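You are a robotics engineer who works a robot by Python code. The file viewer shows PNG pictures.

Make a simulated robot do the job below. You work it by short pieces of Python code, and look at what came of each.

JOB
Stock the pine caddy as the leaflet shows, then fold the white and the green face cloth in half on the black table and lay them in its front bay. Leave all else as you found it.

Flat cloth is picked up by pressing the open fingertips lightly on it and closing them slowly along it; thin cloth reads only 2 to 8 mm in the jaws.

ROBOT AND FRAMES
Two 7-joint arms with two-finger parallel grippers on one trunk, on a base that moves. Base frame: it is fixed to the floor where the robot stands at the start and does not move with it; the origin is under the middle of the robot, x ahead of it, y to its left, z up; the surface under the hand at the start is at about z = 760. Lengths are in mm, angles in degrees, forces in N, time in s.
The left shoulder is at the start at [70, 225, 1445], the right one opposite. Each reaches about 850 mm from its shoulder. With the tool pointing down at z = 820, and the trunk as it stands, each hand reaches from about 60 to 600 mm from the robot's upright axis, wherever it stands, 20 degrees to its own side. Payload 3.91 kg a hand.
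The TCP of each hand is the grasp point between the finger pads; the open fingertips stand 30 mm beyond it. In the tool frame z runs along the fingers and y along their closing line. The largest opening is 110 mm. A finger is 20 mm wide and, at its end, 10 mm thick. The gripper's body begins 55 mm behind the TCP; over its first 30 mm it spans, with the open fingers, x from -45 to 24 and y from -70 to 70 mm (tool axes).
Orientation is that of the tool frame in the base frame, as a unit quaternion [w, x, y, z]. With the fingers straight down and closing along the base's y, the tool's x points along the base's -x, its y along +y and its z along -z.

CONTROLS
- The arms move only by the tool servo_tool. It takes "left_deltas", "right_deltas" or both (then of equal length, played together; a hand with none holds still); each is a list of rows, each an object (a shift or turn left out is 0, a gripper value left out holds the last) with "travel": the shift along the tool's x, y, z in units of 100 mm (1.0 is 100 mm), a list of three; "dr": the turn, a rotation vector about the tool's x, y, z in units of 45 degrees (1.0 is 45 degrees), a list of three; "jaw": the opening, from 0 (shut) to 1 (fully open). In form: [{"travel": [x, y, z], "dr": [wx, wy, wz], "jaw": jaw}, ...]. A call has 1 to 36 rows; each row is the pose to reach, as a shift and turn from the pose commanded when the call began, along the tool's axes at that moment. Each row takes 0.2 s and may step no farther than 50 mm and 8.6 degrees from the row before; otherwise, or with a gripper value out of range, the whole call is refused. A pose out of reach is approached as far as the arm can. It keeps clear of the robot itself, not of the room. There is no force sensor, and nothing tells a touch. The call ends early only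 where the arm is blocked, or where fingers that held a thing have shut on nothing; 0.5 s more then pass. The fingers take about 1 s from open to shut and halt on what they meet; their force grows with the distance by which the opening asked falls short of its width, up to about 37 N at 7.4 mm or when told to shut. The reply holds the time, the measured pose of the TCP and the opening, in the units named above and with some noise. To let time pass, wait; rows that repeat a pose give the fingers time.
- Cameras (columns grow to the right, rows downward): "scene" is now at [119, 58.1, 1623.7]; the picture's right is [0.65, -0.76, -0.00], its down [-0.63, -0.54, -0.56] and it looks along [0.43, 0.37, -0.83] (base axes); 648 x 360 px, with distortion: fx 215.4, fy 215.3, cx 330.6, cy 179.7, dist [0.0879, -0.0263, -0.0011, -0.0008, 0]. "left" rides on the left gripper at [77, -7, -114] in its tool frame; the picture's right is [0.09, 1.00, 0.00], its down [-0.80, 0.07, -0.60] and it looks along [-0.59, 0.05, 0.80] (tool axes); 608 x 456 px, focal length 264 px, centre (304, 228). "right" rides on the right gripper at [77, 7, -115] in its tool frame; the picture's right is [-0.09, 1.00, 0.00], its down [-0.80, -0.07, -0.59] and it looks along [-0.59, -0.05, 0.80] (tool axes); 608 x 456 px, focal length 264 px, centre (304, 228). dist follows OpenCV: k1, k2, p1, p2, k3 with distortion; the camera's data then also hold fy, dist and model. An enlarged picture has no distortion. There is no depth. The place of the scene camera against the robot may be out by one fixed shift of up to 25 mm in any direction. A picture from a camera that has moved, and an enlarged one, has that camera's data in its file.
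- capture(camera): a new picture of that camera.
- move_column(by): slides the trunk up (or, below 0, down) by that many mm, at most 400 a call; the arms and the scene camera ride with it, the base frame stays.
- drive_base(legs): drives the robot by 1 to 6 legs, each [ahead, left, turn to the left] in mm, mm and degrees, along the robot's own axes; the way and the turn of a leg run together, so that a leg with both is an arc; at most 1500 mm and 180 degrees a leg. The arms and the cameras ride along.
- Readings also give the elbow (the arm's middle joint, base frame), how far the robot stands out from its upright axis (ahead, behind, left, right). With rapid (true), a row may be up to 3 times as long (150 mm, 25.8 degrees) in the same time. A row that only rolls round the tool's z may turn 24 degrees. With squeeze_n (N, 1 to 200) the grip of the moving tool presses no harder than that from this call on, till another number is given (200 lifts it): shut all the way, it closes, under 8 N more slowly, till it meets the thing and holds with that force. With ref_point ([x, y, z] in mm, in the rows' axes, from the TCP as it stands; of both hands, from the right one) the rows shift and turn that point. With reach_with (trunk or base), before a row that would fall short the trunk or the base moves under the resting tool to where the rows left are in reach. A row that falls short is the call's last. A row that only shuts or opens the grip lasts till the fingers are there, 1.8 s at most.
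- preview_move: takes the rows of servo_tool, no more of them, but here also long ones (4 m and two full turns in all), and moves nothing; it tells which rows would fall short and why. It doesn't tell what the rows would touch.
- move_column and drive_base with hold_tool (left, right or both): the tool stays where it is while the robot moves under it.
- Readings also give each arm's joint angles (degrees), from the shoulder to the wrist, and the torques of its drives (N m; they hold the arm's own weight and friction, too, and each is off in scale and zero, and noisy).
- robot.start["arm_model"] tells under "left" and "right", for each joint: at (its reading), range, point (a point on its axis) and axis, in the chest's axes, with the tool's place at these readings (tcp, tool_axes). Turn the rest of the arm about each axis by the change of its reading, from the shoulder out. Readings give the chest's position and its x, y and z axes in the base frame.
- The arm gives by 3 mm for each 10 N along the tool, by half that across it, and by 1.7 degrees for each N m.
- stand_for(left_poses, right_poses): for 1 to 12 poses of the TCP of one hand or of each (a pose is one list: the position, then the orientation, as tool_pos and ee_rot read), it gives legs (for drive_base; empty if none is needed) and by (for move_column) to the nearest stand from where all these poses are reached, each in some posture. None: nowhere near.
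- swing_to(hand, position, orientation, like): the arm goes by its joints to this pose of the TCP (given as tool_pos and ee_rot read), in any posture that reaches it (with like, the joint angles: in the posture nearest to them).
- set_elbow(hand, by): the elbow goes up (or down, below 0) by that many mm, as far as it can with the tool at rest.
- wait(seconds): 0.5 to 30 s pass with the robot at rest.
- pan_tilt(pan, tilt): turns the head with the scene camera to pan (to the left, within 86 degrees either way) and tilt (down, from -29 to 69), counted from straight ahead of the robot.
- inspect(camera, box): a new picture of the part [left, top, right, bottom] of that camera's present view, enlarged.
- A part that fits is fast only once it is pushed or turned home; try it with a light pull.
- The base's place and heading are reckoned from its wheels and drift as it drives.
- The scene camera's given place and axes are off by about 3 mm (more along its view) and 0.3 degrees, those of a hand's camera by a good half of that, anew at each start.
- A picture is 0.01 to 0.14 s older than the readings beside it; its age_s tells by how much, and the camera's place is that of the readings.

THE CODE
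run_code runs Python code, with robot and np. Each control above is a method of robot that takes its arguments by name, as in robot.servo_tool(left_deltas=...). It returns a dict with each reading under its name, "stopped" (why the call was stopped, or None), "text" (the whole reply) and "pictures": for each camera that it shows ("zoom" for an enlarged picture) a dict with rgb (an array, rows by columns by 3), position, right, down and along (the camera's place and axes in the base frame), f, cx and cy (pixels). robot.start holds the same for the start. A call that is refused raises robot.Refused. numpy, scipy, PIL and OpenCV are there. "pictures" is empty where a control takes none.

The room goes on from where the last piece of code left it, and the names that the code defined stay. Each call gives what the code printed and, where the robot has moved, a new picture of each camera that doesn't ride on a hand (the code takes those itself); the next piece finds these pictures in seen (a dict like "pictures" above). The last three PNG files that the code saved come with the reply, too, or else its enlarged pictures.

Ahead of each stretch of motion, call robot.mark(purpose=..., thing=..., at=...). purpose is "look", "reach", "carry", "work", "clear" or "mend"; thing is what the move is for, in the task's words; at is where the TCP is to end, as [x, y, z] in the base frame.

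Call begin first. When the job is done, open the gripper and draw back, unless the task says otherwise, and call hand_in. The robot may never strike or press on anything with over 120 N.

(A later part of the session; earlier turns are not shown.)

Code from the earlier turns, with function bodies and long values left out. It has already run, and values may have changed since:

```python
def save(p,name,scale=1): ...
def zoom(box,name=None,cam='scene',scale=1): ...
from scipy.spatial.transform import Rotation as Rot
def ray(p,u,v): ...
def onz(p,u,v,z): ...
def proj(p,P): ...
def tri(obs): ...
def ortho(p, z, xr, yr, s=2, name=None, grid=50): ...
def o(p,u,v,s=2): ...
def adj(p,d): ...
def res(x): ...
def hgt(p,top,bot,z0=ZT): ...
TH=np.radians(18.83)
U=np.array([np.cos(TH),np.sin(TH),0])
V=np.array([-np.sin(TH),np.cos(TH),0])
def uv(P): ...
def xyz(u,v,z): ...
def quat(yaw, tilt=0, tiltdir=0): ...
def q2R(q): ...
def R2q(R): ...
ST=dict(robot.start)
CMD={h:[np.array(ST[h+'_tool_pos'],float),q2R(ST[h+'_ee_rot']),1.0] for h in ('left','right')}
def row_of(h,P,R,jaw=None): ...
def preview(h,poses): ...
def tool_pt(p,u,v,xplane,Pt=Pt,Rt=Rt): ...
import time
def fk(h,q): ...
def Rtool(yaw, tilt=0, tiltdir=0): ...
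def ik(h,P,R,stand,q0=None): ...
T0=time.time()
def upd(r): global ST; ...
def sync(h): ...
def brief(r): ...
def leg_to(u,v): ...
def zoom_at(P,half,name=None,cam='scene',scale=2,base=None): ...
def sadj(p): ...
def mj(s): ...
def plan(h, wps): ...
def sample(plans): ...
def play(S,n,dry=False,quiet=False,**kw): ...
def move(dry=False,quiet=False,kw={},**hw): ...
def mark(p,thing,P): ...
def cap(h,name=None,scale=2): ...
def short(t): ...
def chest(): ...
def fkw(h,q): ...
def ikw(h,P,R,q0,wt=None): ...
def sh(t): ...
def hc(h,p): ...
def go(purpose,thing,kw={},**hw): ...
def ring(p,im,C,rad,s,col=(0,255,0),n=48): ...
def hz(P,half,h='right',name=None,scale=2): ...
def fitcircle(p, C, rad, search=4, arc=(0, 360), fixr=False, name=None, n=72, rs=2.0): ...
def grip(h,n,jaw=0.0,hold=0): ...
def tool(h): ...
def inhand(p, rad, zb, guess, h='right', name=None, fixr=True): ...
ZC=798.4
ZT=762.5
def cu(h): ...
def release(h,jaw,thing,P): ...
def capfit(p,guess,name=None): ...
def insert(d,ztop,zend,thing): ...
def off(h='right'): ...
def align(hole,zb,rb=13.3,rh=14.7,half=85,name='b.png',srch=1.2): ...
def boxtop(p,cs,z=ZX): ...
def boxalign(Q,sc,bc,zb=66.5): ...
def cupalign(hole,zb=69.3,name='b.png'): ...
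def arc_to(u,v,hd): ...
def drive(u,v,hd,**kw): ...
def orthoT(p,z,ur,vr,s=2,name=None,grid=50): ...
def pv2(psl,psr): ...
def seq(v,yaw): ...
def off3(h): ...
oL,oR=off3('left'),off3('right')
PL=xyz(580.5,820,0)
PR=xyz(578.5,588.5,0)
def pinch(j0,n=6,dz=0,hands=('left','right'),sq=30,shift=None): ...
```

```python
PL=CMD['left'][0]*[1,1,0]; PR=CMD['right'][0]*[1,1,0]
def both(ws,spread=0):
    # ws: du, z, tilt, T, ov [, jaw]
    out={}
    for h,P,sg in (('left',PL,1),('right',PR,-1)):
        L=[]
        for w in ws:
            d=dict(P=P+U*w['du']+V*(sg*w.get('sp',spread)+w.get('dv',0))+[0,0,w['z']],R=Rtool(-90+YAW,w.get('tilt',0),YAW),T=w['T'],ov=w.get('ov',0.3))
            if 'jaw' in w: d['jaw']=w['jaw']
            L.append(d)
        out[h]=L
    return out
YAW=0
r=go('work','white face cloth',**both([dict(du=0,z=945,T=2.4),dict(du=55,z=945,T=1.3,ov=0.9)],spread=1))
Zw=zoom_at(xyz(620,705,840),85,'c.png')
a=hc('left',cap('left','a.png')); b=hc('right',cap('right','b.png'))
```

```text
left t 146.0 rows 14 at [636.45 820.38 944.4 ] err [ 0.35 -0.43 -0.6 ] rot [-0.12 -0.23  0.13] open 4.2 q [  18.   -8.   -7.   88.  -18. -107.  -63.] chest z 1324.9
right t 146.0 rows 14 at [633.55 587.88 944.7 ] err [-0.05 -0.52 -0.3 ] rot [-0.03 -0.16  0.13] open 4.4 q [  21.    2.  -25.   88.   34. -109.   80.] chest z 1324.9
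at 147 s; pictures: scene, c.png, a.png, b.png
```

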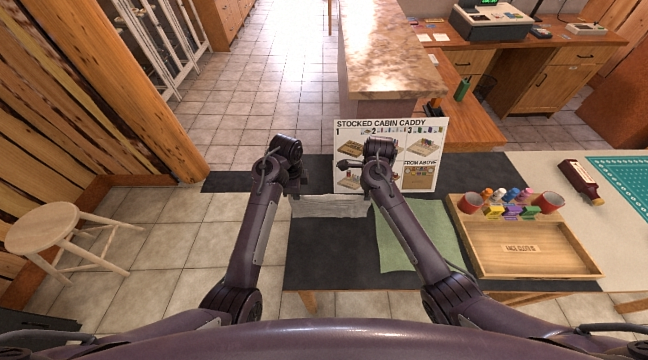

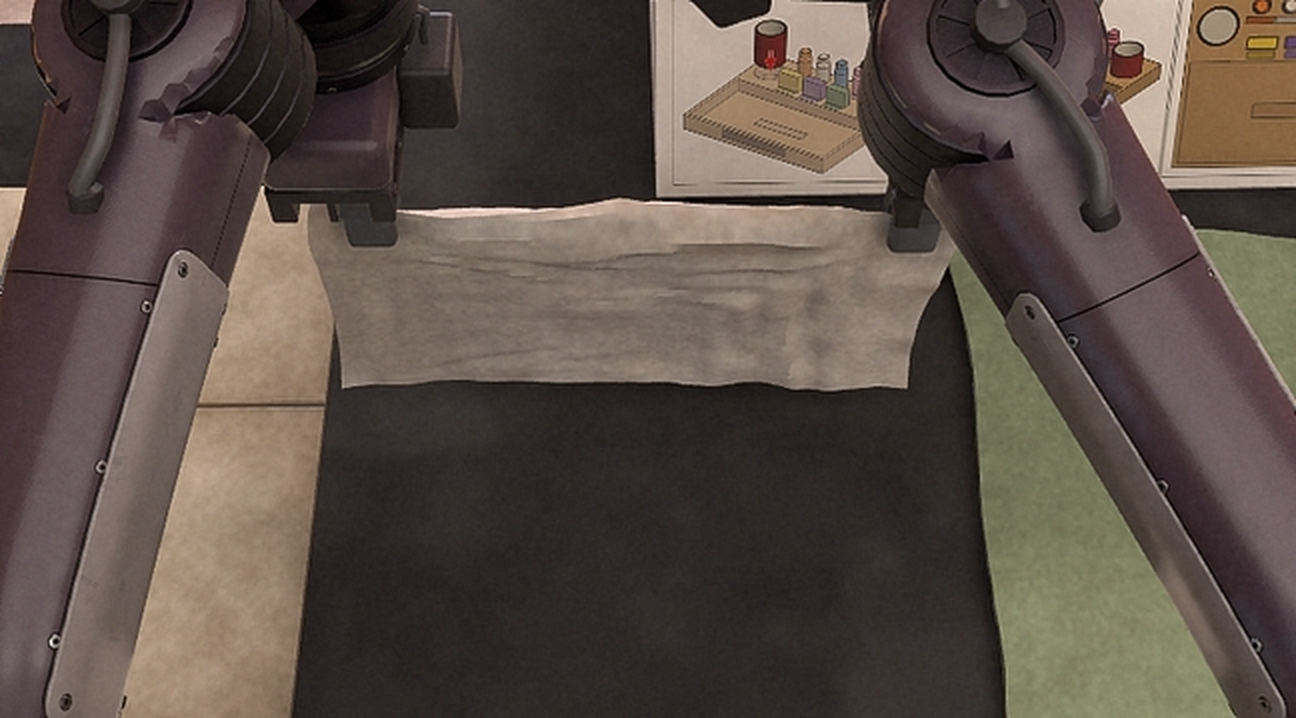

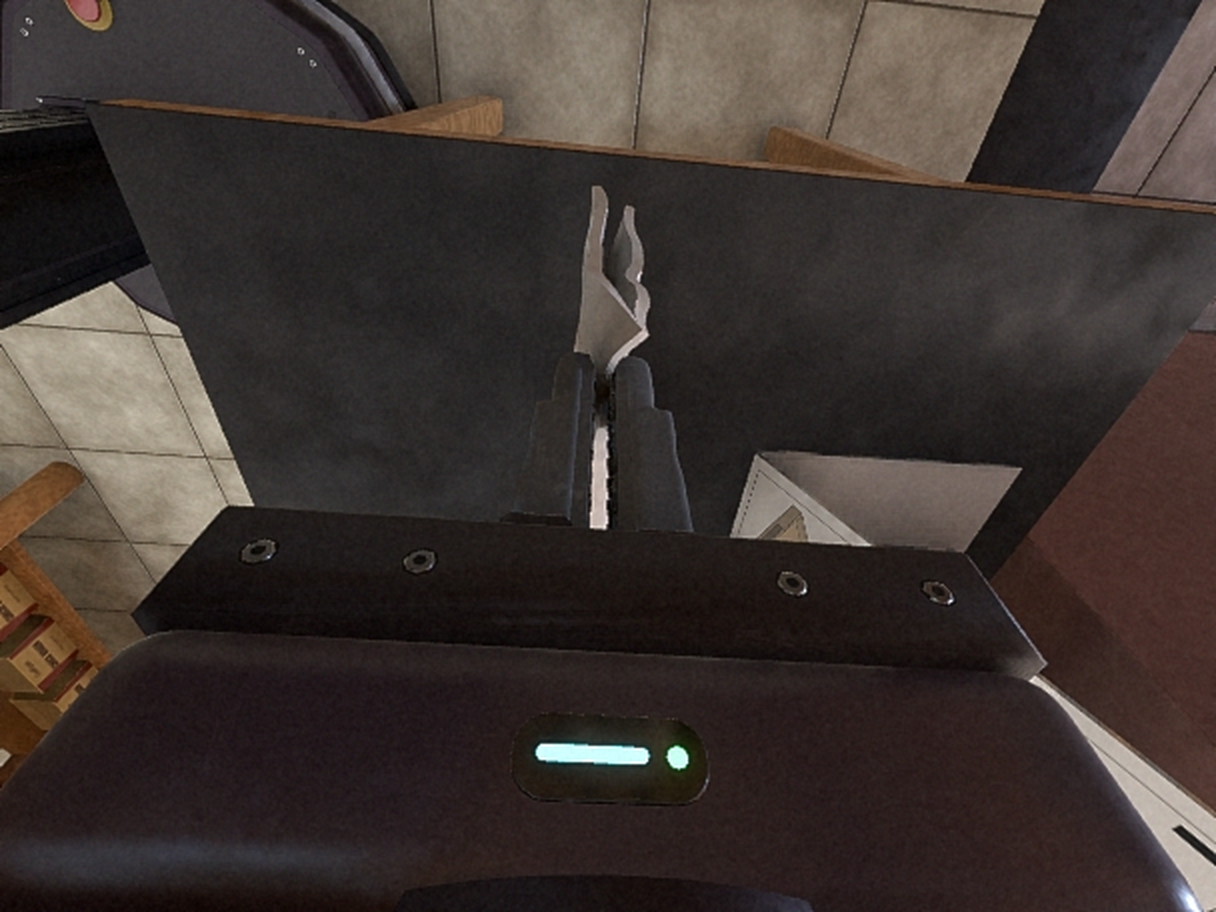

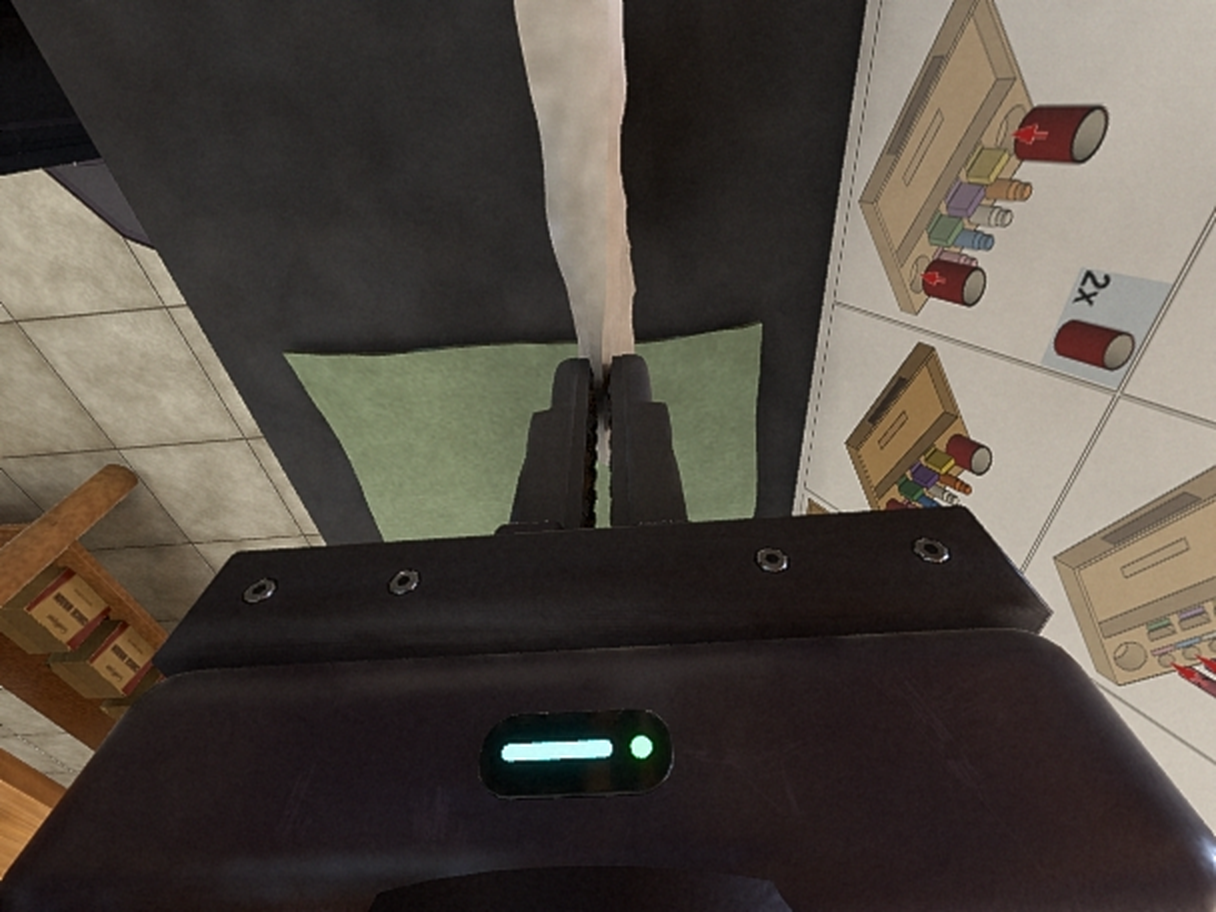

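```python
def onu(p,x,y,u):
    d=ray(p,x,y); oo=p['position']; return oo+d*(u-oo@U)/(d@U)
zw=sadj(Zw)
print([uv(onu(zw,x/2,y/2,636)) for x,y in [(343,387),(907,388),(620,381),(372,246),(912,251)]])
TIP=29.0
def lay_rows(L,zs,tilt_end,du_total,z_end,n=17,bulge=0.5,dv=0):
    # the fingertips go from where they are down to z_end, du_total towards the robot; the edge first meets the surface zs
    S={}
    for h in ('left','right'):
        P,R,j=CMD[h]; tip0=P+R[:,2]*TIP; ztop=zs+L
        pre=max(tip0[2]-ztop,0)
        th=np.linspace(0,np.pi/2,200); f=th/(np.pi/2)
        x=(1-bulge)*f+bulge*np.sin(th); y=(1-bulge)*(1-f)+bulge*np.cos(th)
        X=np.r_[0,0.12*du_total+0.88*du_total*x]; Z=np.r_[tip0[2],z_end+(min(ztop,tip0[2])-4-z_end)*y]
        s=np.r_[0,np.cumsum(np.hypot(np.diff(X),np.diff(Z)))]; s/=s[-1]; rows=[]
        for i in range(n):
            a=(i+1)/n; a=0.35*a+0.65*a*a*(3-2*a)
            Rn=Rtool(-90+YAW,tilt_end*mj((a-0.15)/0.85),YAW); Uy=Rot.from_euler('z',YAW,degrees=True).apply(U)
            tip=tip0*[1,1,0]-Uy*np.interp(a,s,X)+[0,0,np.interp(a,s,Z)]+V*dv*a
            rows.append((tip-Rn[:,2]*TIP,Rn,j))
        S[h]=rows
    return S,n
S,n=lay_rows(130,ZT,30,146,ZT+13,dv=-2)
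print([ (round(uv(a[0])[0]),round(a[0][2])) for a in S['right']])
t=play(S,n,dry=True); print(t[:300])
```

```text
[array([636.  , 843.62, 774.01]), array([636.  , 560.39, 769.46]), array([636.  , 704.87, 778.66]), array([636.  , 812.77, 904.89]), array([636.  , 575.1 , 898.36])]
[(631, 940), (626, 933), (621, 925), (613, 916), (600, 911), (586, 905), (571, 898), (555, 889), (540, 879), (526, 868), (513, 856), (501, 844), (492, 833), (485, 822), (479, 813), (475, 806), (473, 801)]
every row is in reach
at 148 s; pictures: scene
```

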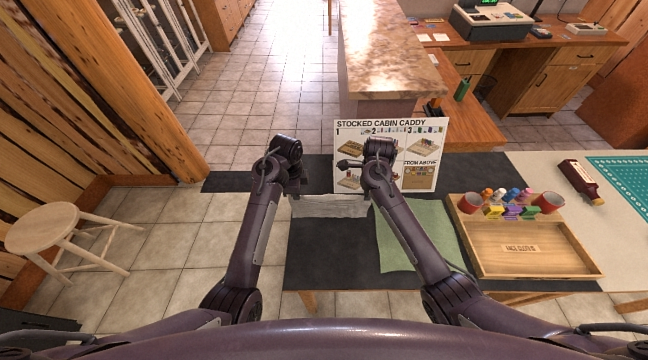

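```python
mark('work','white face cloth',S['right'][-1][0])
r=play(S,n)
Zw=zoom_at(xyz(570,705,775),80,'c.png')
a=hc('left',cap('left','a.png')); b=hc('right',cap('right','b.png'))
```

```text
left t 151.8 rows 17 at [475.29 819.03 799.6 ] err [-0.32  0.21 -1.01] rot [-0.17 -0.21 -0.08] open 4.2 q [  4.  38. -66. 106.  21. -60. -37.] chest z 1325.3
right t 151.8 rows 17 at [472.8  586.49 800.  ] err [-0.3   0.09 -0.61] rot [ 0.16 -0.11  0.01] open 4.2 q [-29.   4. -24. 107.  27. -47.  86.] chest z 1325.3
at 152 s; pictures: scene, c.png, a.png, b.png
```

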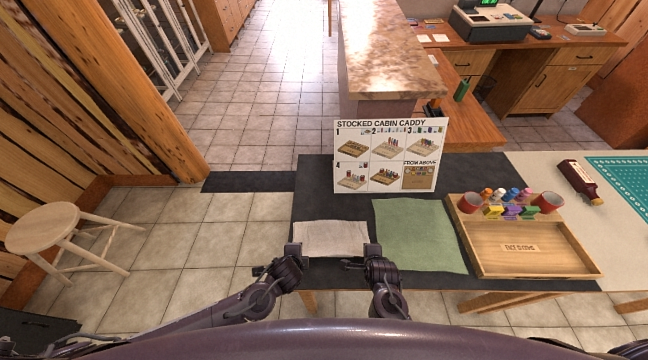

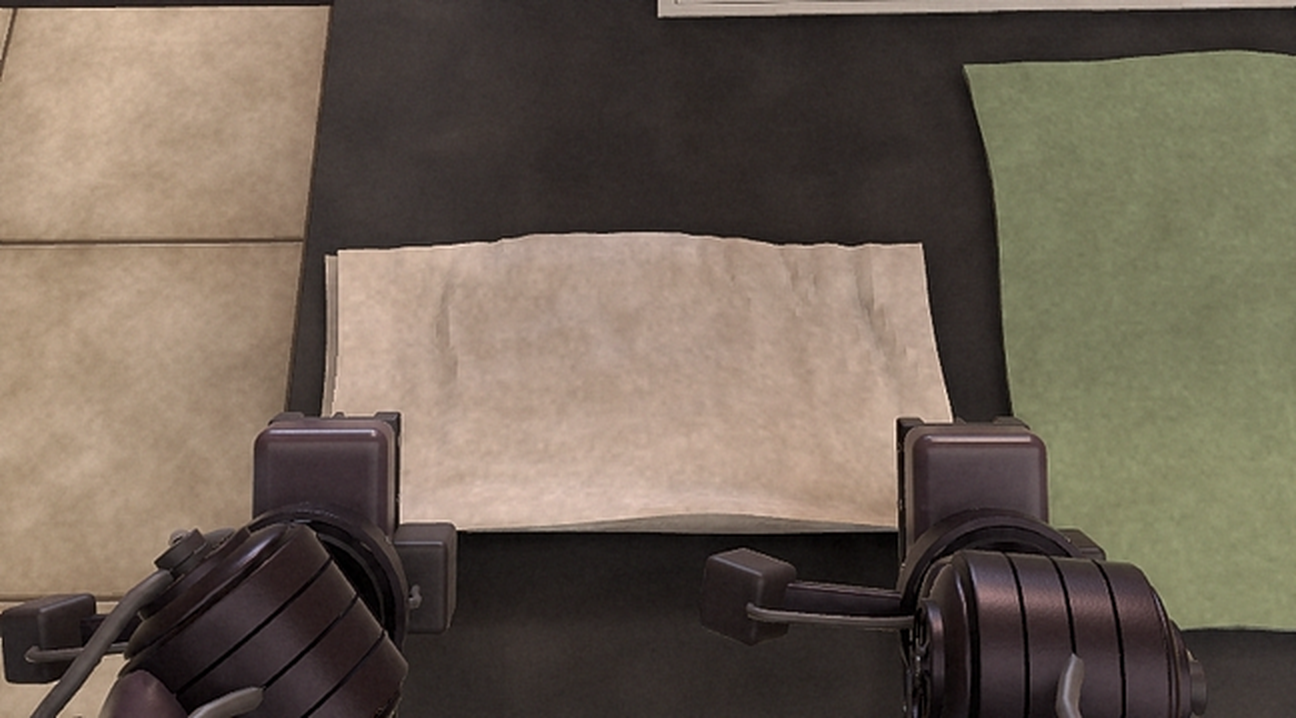

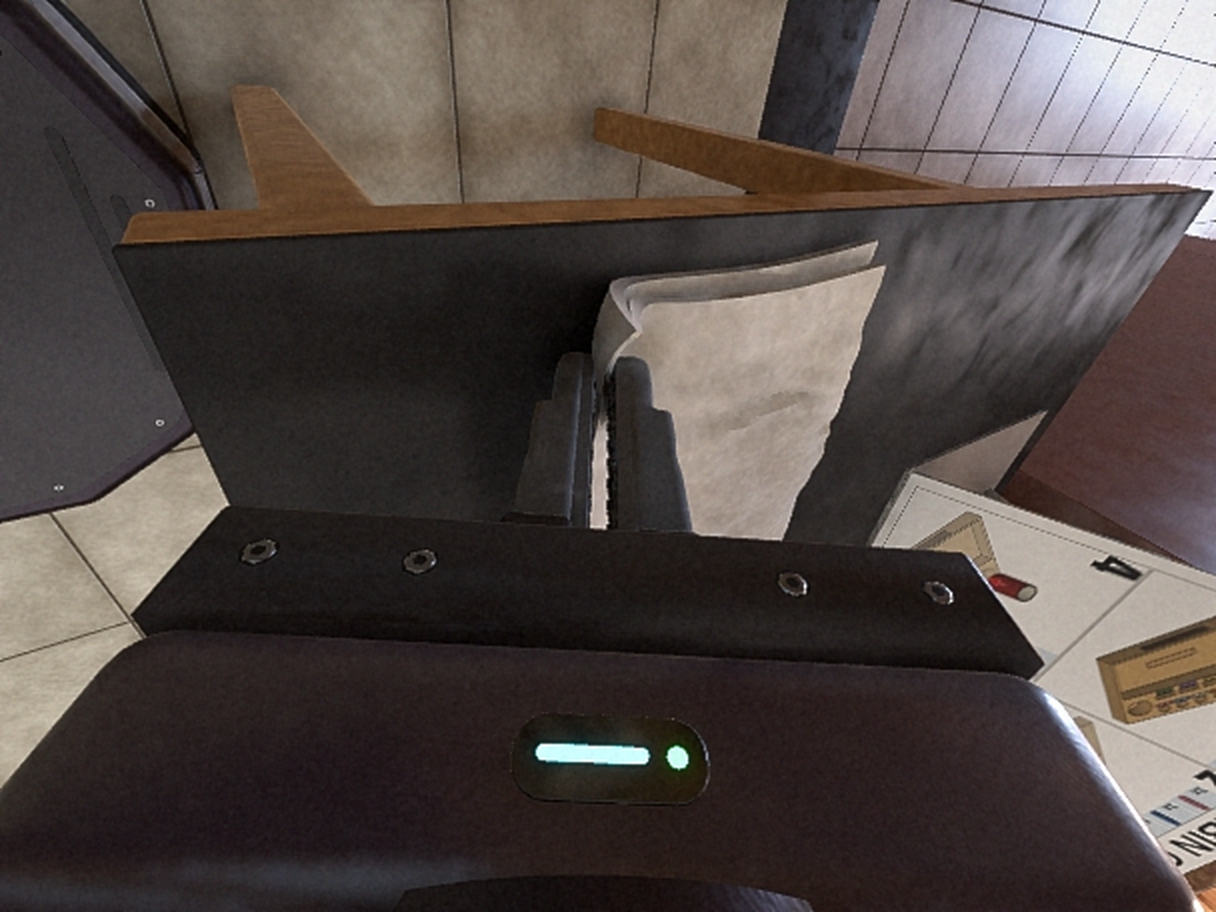

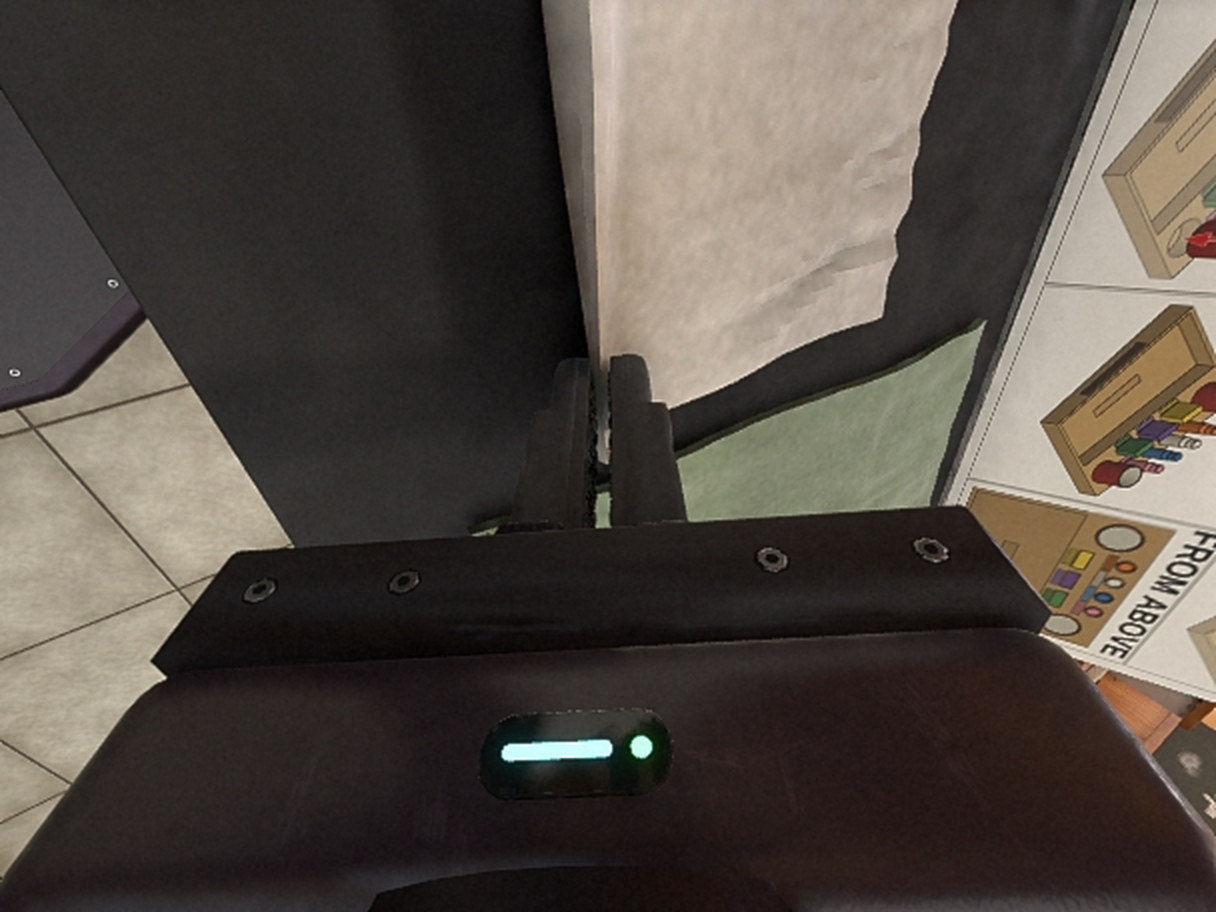

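```python
def letgo(thing,jaw=0.2,back=12,up=50,zfin=None,ufin=None,jfin=0.42):
    hw={}
    for h in ('left','right'):
        P,R,_=CMD[h]; P1=P-U*back+[0,0,up]
        hw[h]=[dict(jaw=jaw,T=0.4),dict(T=0.4,ov=0),dict(P=P1,T=1.0,ov=0)]
        if ufin is not None:
            q=uv(P1); hw[h].append(dict(P=xyz(ufin,q[1],zfin),R=Rtool(-90+YAW),jaw=jfin,T=1.5,ov=0.3))
    return go('clear',thing,**hw)
r=letgo('white face cloth',back=25,up=45,ufin=580,zfin=855)
if r:
    a=hc('left',cap('left','a.png')); b=hc('right',cap('right','b.png')); WL,WR=a,b
    Zw=zoom_at(xyz(570,705,775),80,'c.png')
```

```text
left t 155.7 rows 15 at [579.46 819.01 854.1 ] err [-0.54  0.19 -0.9 ] rot [-0.31 -0.36  0.13] open 46.0 q [  6.  -4. -11.  89. -22. -95. -57.] chest z 1325.3
right t 155.7 rows 15 at [579.72 586.16 854.4 ] err [-0.28 -0.23 -0.6 ] rot [ 0.29 -0.21  0.13] open 45.2 q [  9.   1. -24.  88.  42. -96.  72.] chest z 1325.3
at 156 s; pictures: scene, a.png, b.png, c.png
```

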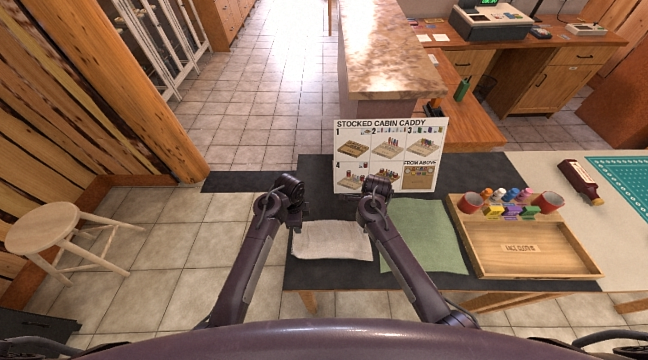

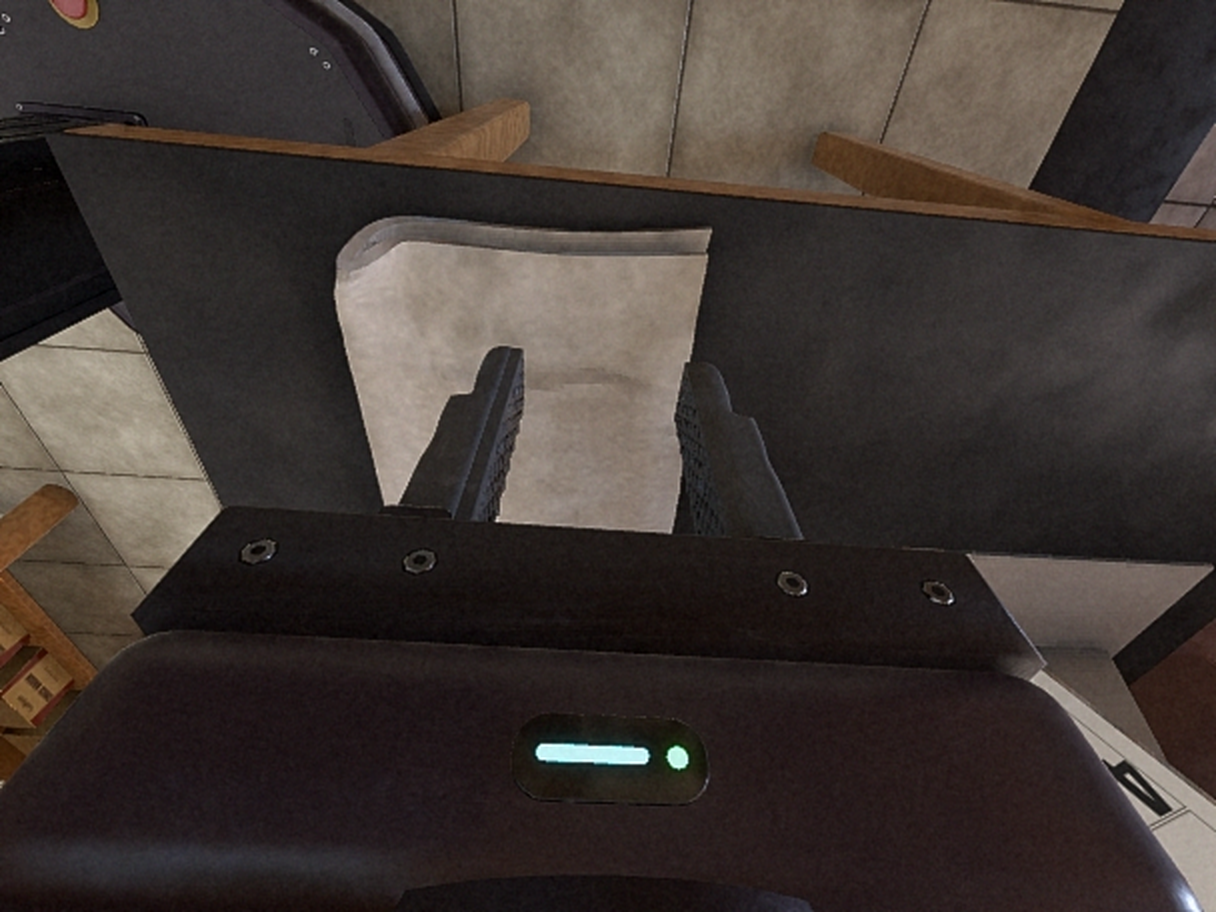

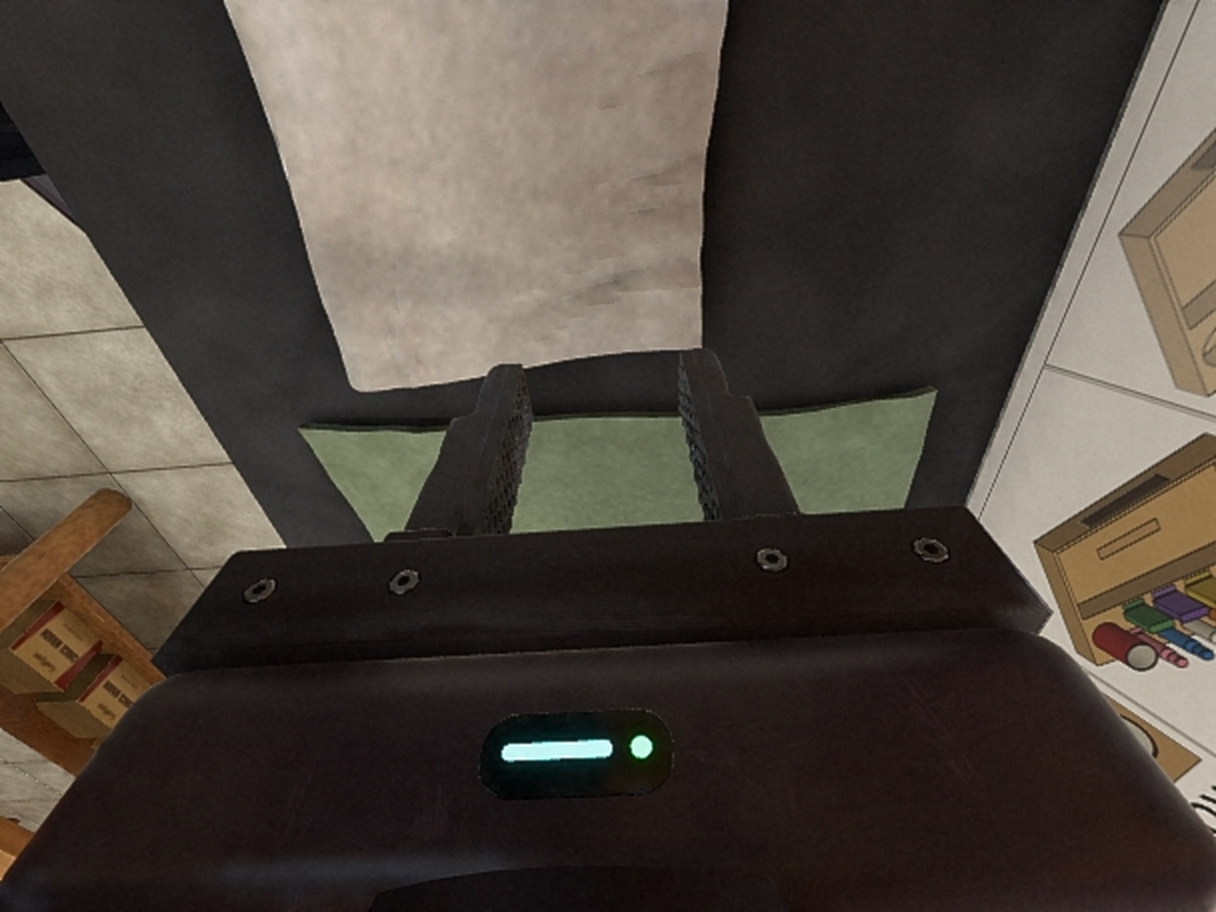

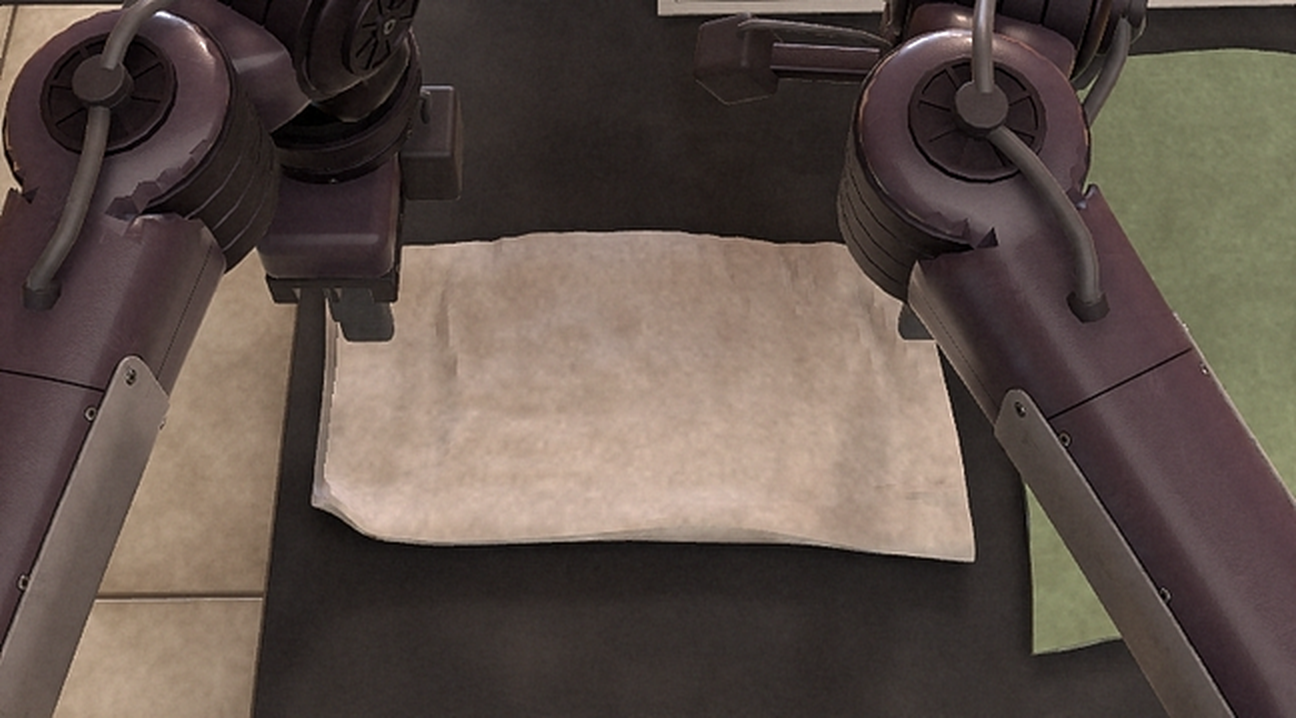

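```python
Zwhite=sadj(Zw)
b=ST['robot x, y, heading']; q=uv(b[:2]+[0])
mark('reach','green face cloth',CMD['right'][0]-307*V)
r=drive(q[0],q[1]-307,b[2]-np.degrees(TH)); brief(r)
CL=hc('left',cap('left','a.png')); CR=hc('right',cap('right','b.png'))
print((time.time()-T0)/60)
```

```text
drive t 158.3 None [112.43 400.02   0.  ] -0.129999999999999
t 158.3 stopped None base [-22.7, 414.9, 18.7] chest [-18.5, 417.1, 1325.3]
  left [582.46 506.51 854.  ] open 46.0 q [6.4, -3.2, -11.3, 88.6, -21.7, -95.5, -56.8]
  right [581.55 273.96 854.1 ] open 45.2 q [8.7, 0.7, -24.3, 87.5, 41.9, -96.4, 72.4]
27.08103925784429
at 158 s; pictures: scene, a.png, b.png
```

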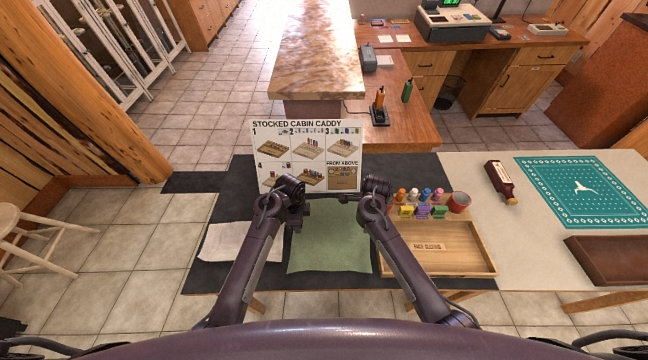

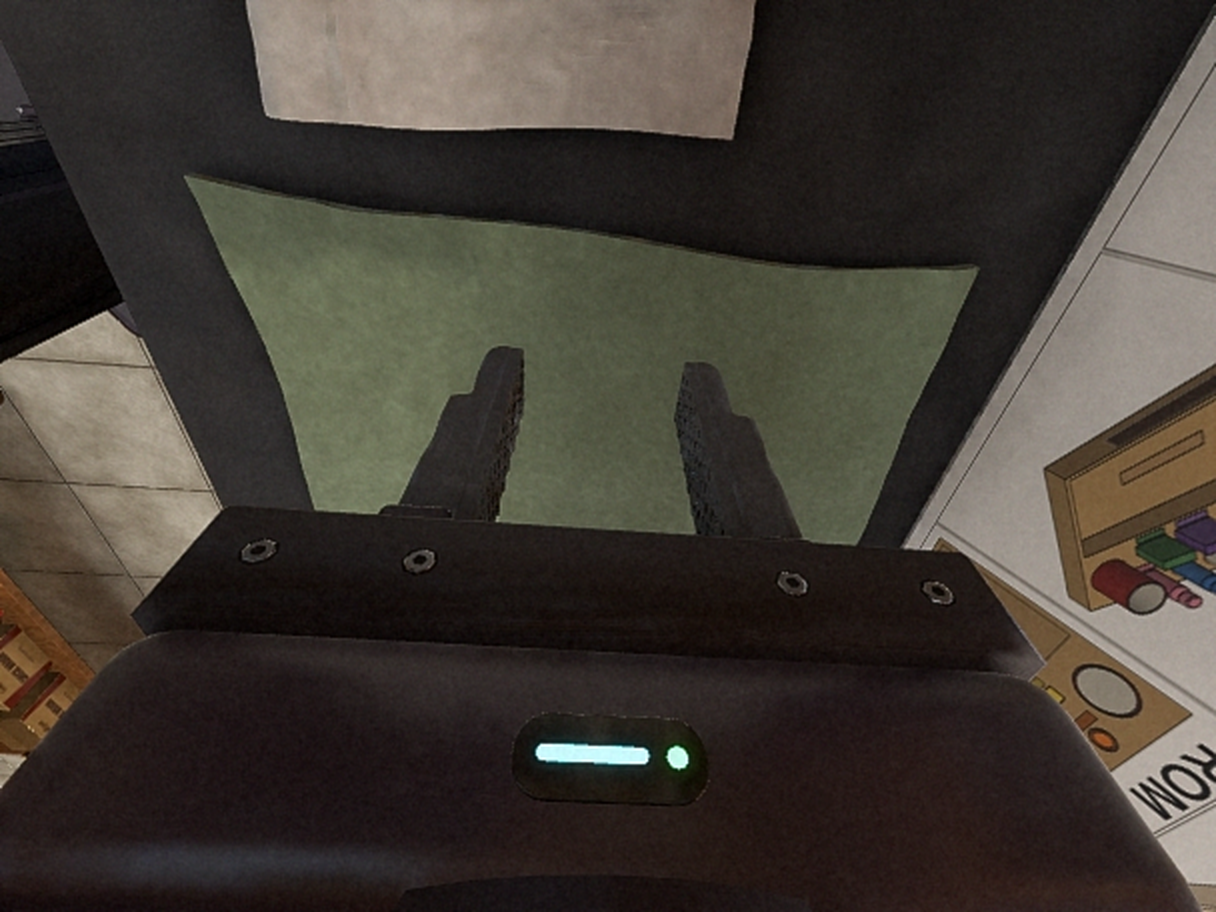

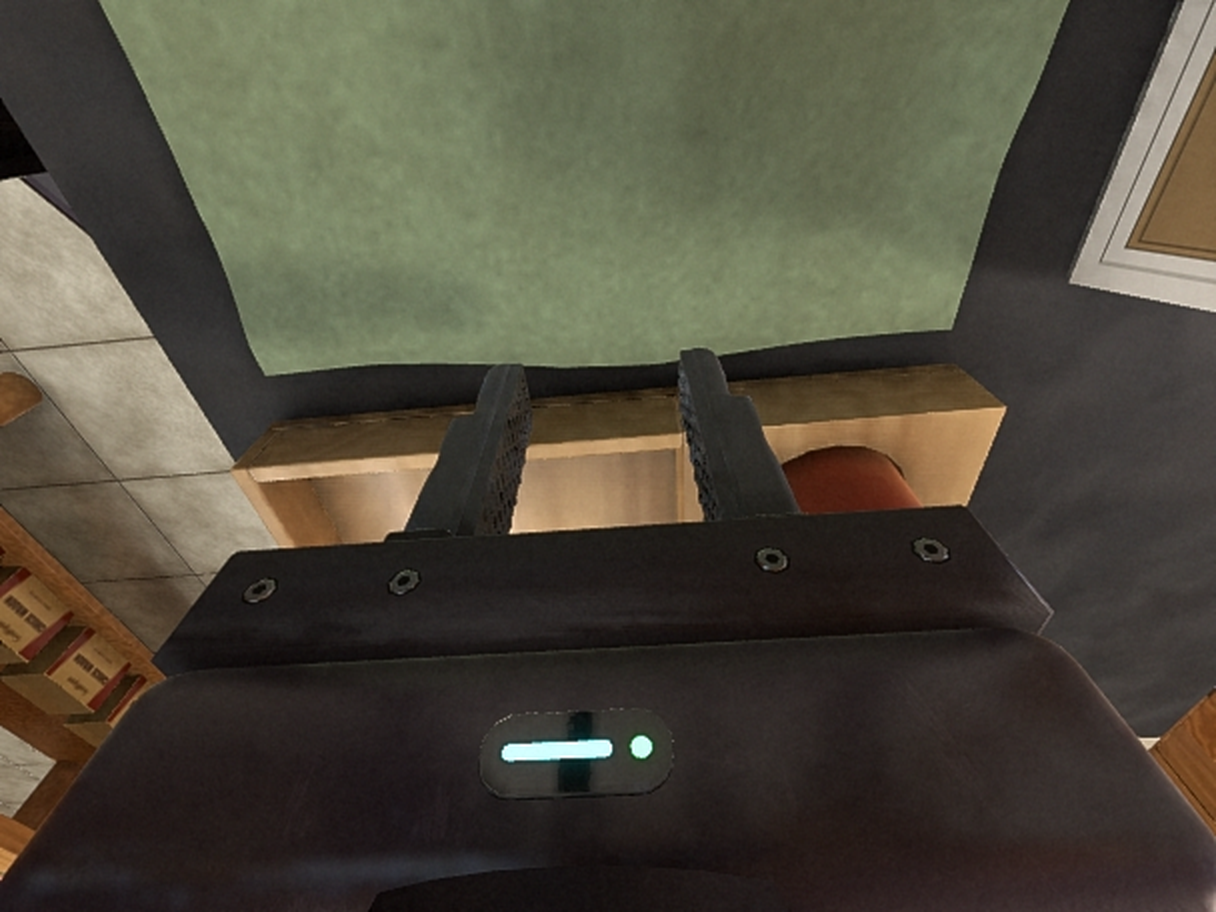

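```python
a=[uv(onz(CL,x/2,y/2,766)) for x,y in [(184,176),(978,268),(600,236)]]
b=[uv(onz(CR,x/2,y/2,767)) for x,y in [(265,376),(953,329),(600,367)]]
print(np.array(a),np.array(b))
print('caddy',uv(onz(CR,1006/2,407/2,ZC)),uv(onz(CR,234/2,465/2,797.5)),uv(onz(CR,271/2,425/2,ZT)))
print('white',uv(onz(CL,266/2,117/2,770)),uv(onz(CL,733/2,139/2,770)))
PL=xyz((a[0][0]+a[1][0])/2+2,a[2][1]-25,0); PR=xyz((b[0][0]+b[1][0])/2+2.5,b[2][1]+26,0); print(uv(PL),uv(PR))
oL,oR=off3('left'),off3('right')
r=go('reach','green face cloth',left=[dict(P=PL+[0,0,800]+oL,T=0.8),dict(P=PL+[0,0,791.3]+oL,T=0.7,ov=0.2)],right=[dict(P=PR+[0,0,800]+oR,T=0.8),dict(P=PR+[0,0,791.5]+oR,T=0.7,ov=0.2)])
mark('work','green face cloth',CMD['right'][0])
r=pinch(0.42,8)
if r['stopped']: r=pinch(ST['right_opening']/110,5,-2.5)
a=hz(np.array(ST['left_tool_pos'])+[0,0,-25],130,'left','a.png'); b=hz(np.array(ST['right_tool_pos'])+[0,0,-25],130,'right','b.png')
```

```text
[[441.47 540.58 766.  ]
 [723.59 533.59 766.  ]
 [582.2  533.13 766.  ]] [[437.13 259.42 767.  ]
 [719.64 253.81 767.  ]
 [577.81 250.37 767.  ]]
caddy [727.67 235.69 798.4 ] [429.3  236.23 797.5 ] [424.52 233.08 762.5 ]
white [475.96 560.52 770.  ] [622.2  566.97 770.  ]
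[584.53 508.13   0.  ] [580.89 276.37   0.  ]
left t 160.0 rows 7 at [584.84 508.55 793.7 ] err [-0.23  0.62  1.5 ] rot [-0.4  -0.43  0.13] open 46.0 q [  8.  -0. -14.  78. -20. -85. -55.] chest z 1325.6
right t 160.0 rows 7 at [581.04 277.73 794.2 ] err [-0.14  1.13  2.1 ] rot [ 0.26 -0.37  0.13] open 45.2 q [  7.  -6. -17.  77.  38. -84.  70.] chest z 1325.6
left t 164.0 rows 10 at [584.68 508.4  793.5 ] err [-0.39  0.46  1.3 ] rot [-0.37 -0.27  0.39] open 4.4 q [  8.  -0. -14.  77. -20. -85. -55.] chest z 1325.4
right t 164.0 rows 10 at [581.61 277.85 794.2 ] err [0.43 1.25 2.1 ] rot [ 0.45 -0.24  0.13] open 4.4 q [  8.  -6. -17.  77.  38. -84.  69.] chest z 1325.4
at 164 s; pictures: scene, a.png, b.png
```

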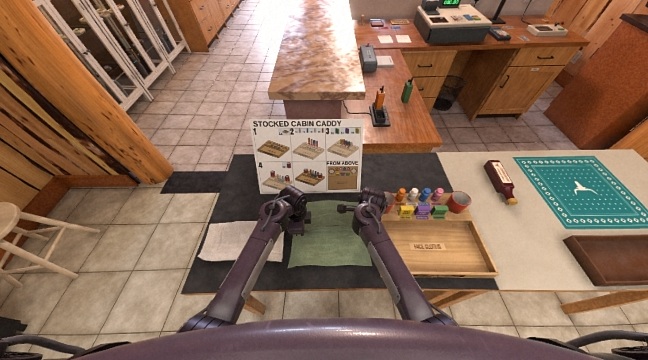

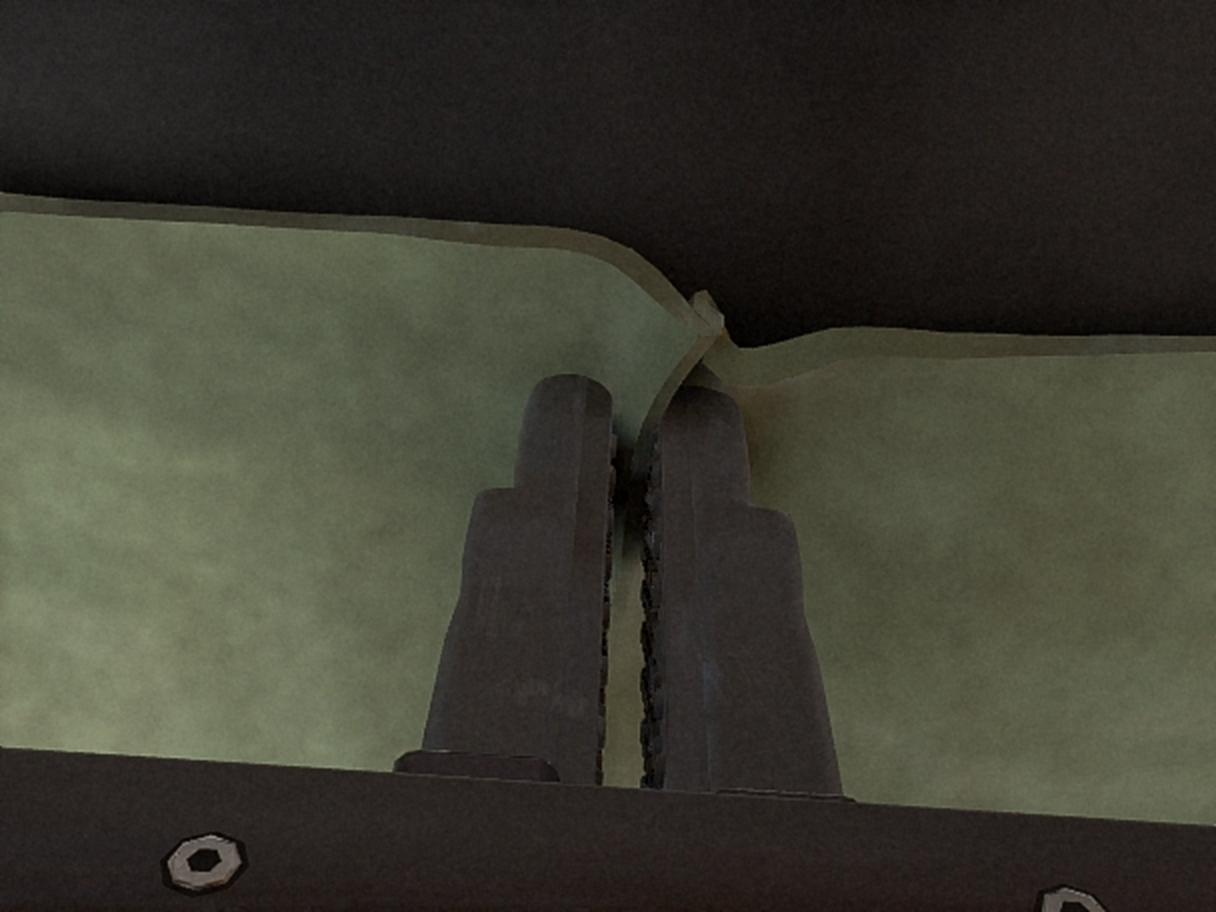

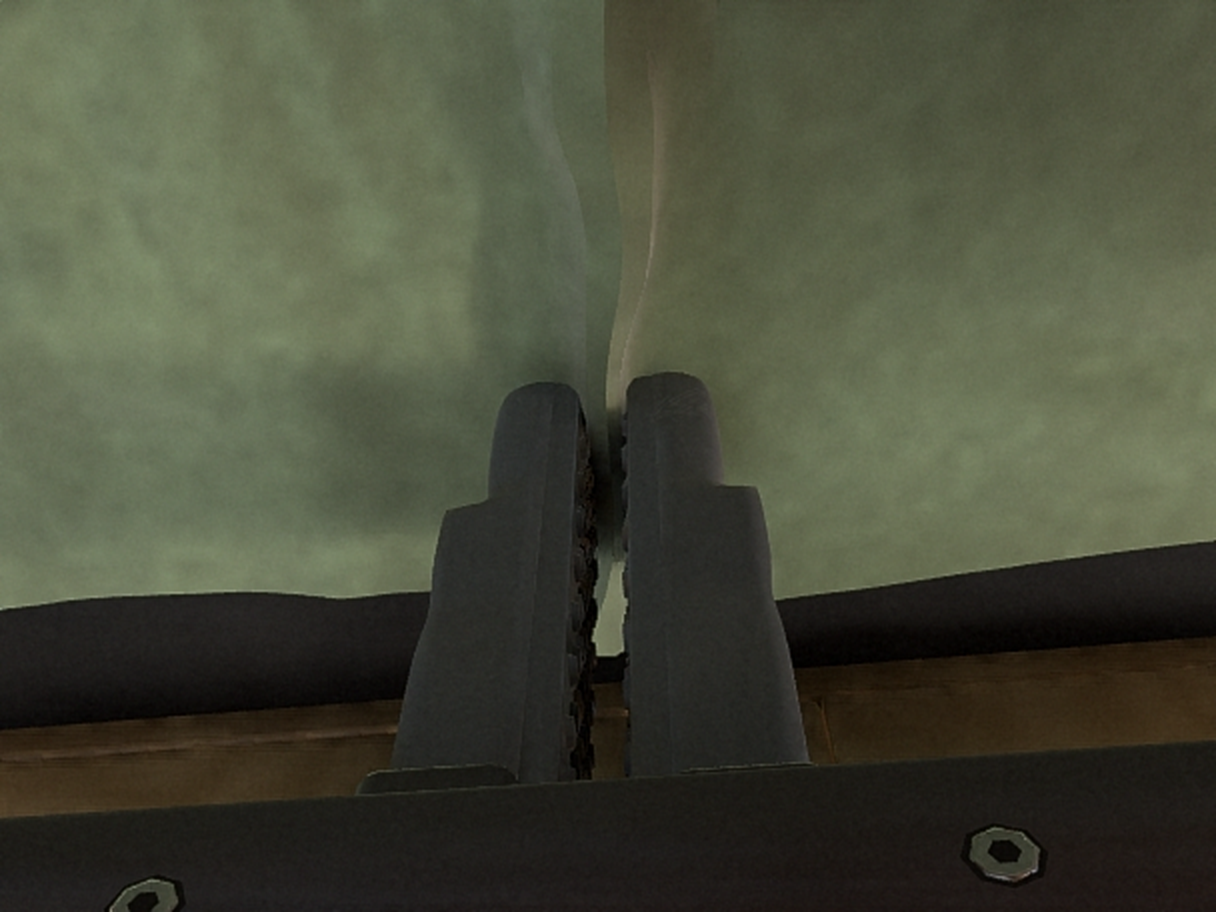

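```python
PL=CMD['left'][0]*[1,1,0]; PR=CMD['right'][0]*[1,1,0]
r=go('work','green face cloth',**both([dict(du=0,z=945,T=2.4,dv=3),dict(du=55,z=945,T=1.3,ov=0.9,dv=6)],spread=1))
Zw=zoom_at(xyz(620,400,840),85,'c.png')
a=hz(np.array(ST['left_tool_pos'])+[0,0,-70],130,'left','a.png')
```

```text
left t 167.1 rows 14 at [638.81 515.93 944.5 ] err [-1.26  0.99 -0.5 ] rot [-0.05 -0.32 -0.03] open 4.2 q [  18.   -9.   -5.   88.  -23. -108.  -61.] chest z 1325.3
right t 167.1 rows 14 at [635.59 282.16 944.6 ] err [-0.59  0.56 -0.4 ] rot [ 0.39 -0.15  0.29] open 4.2 q [  22.    3.  -27.   87.   41. -110.   75.] chest z 1325.3
at 168 s; pictures: scene, c.png, a.png
```

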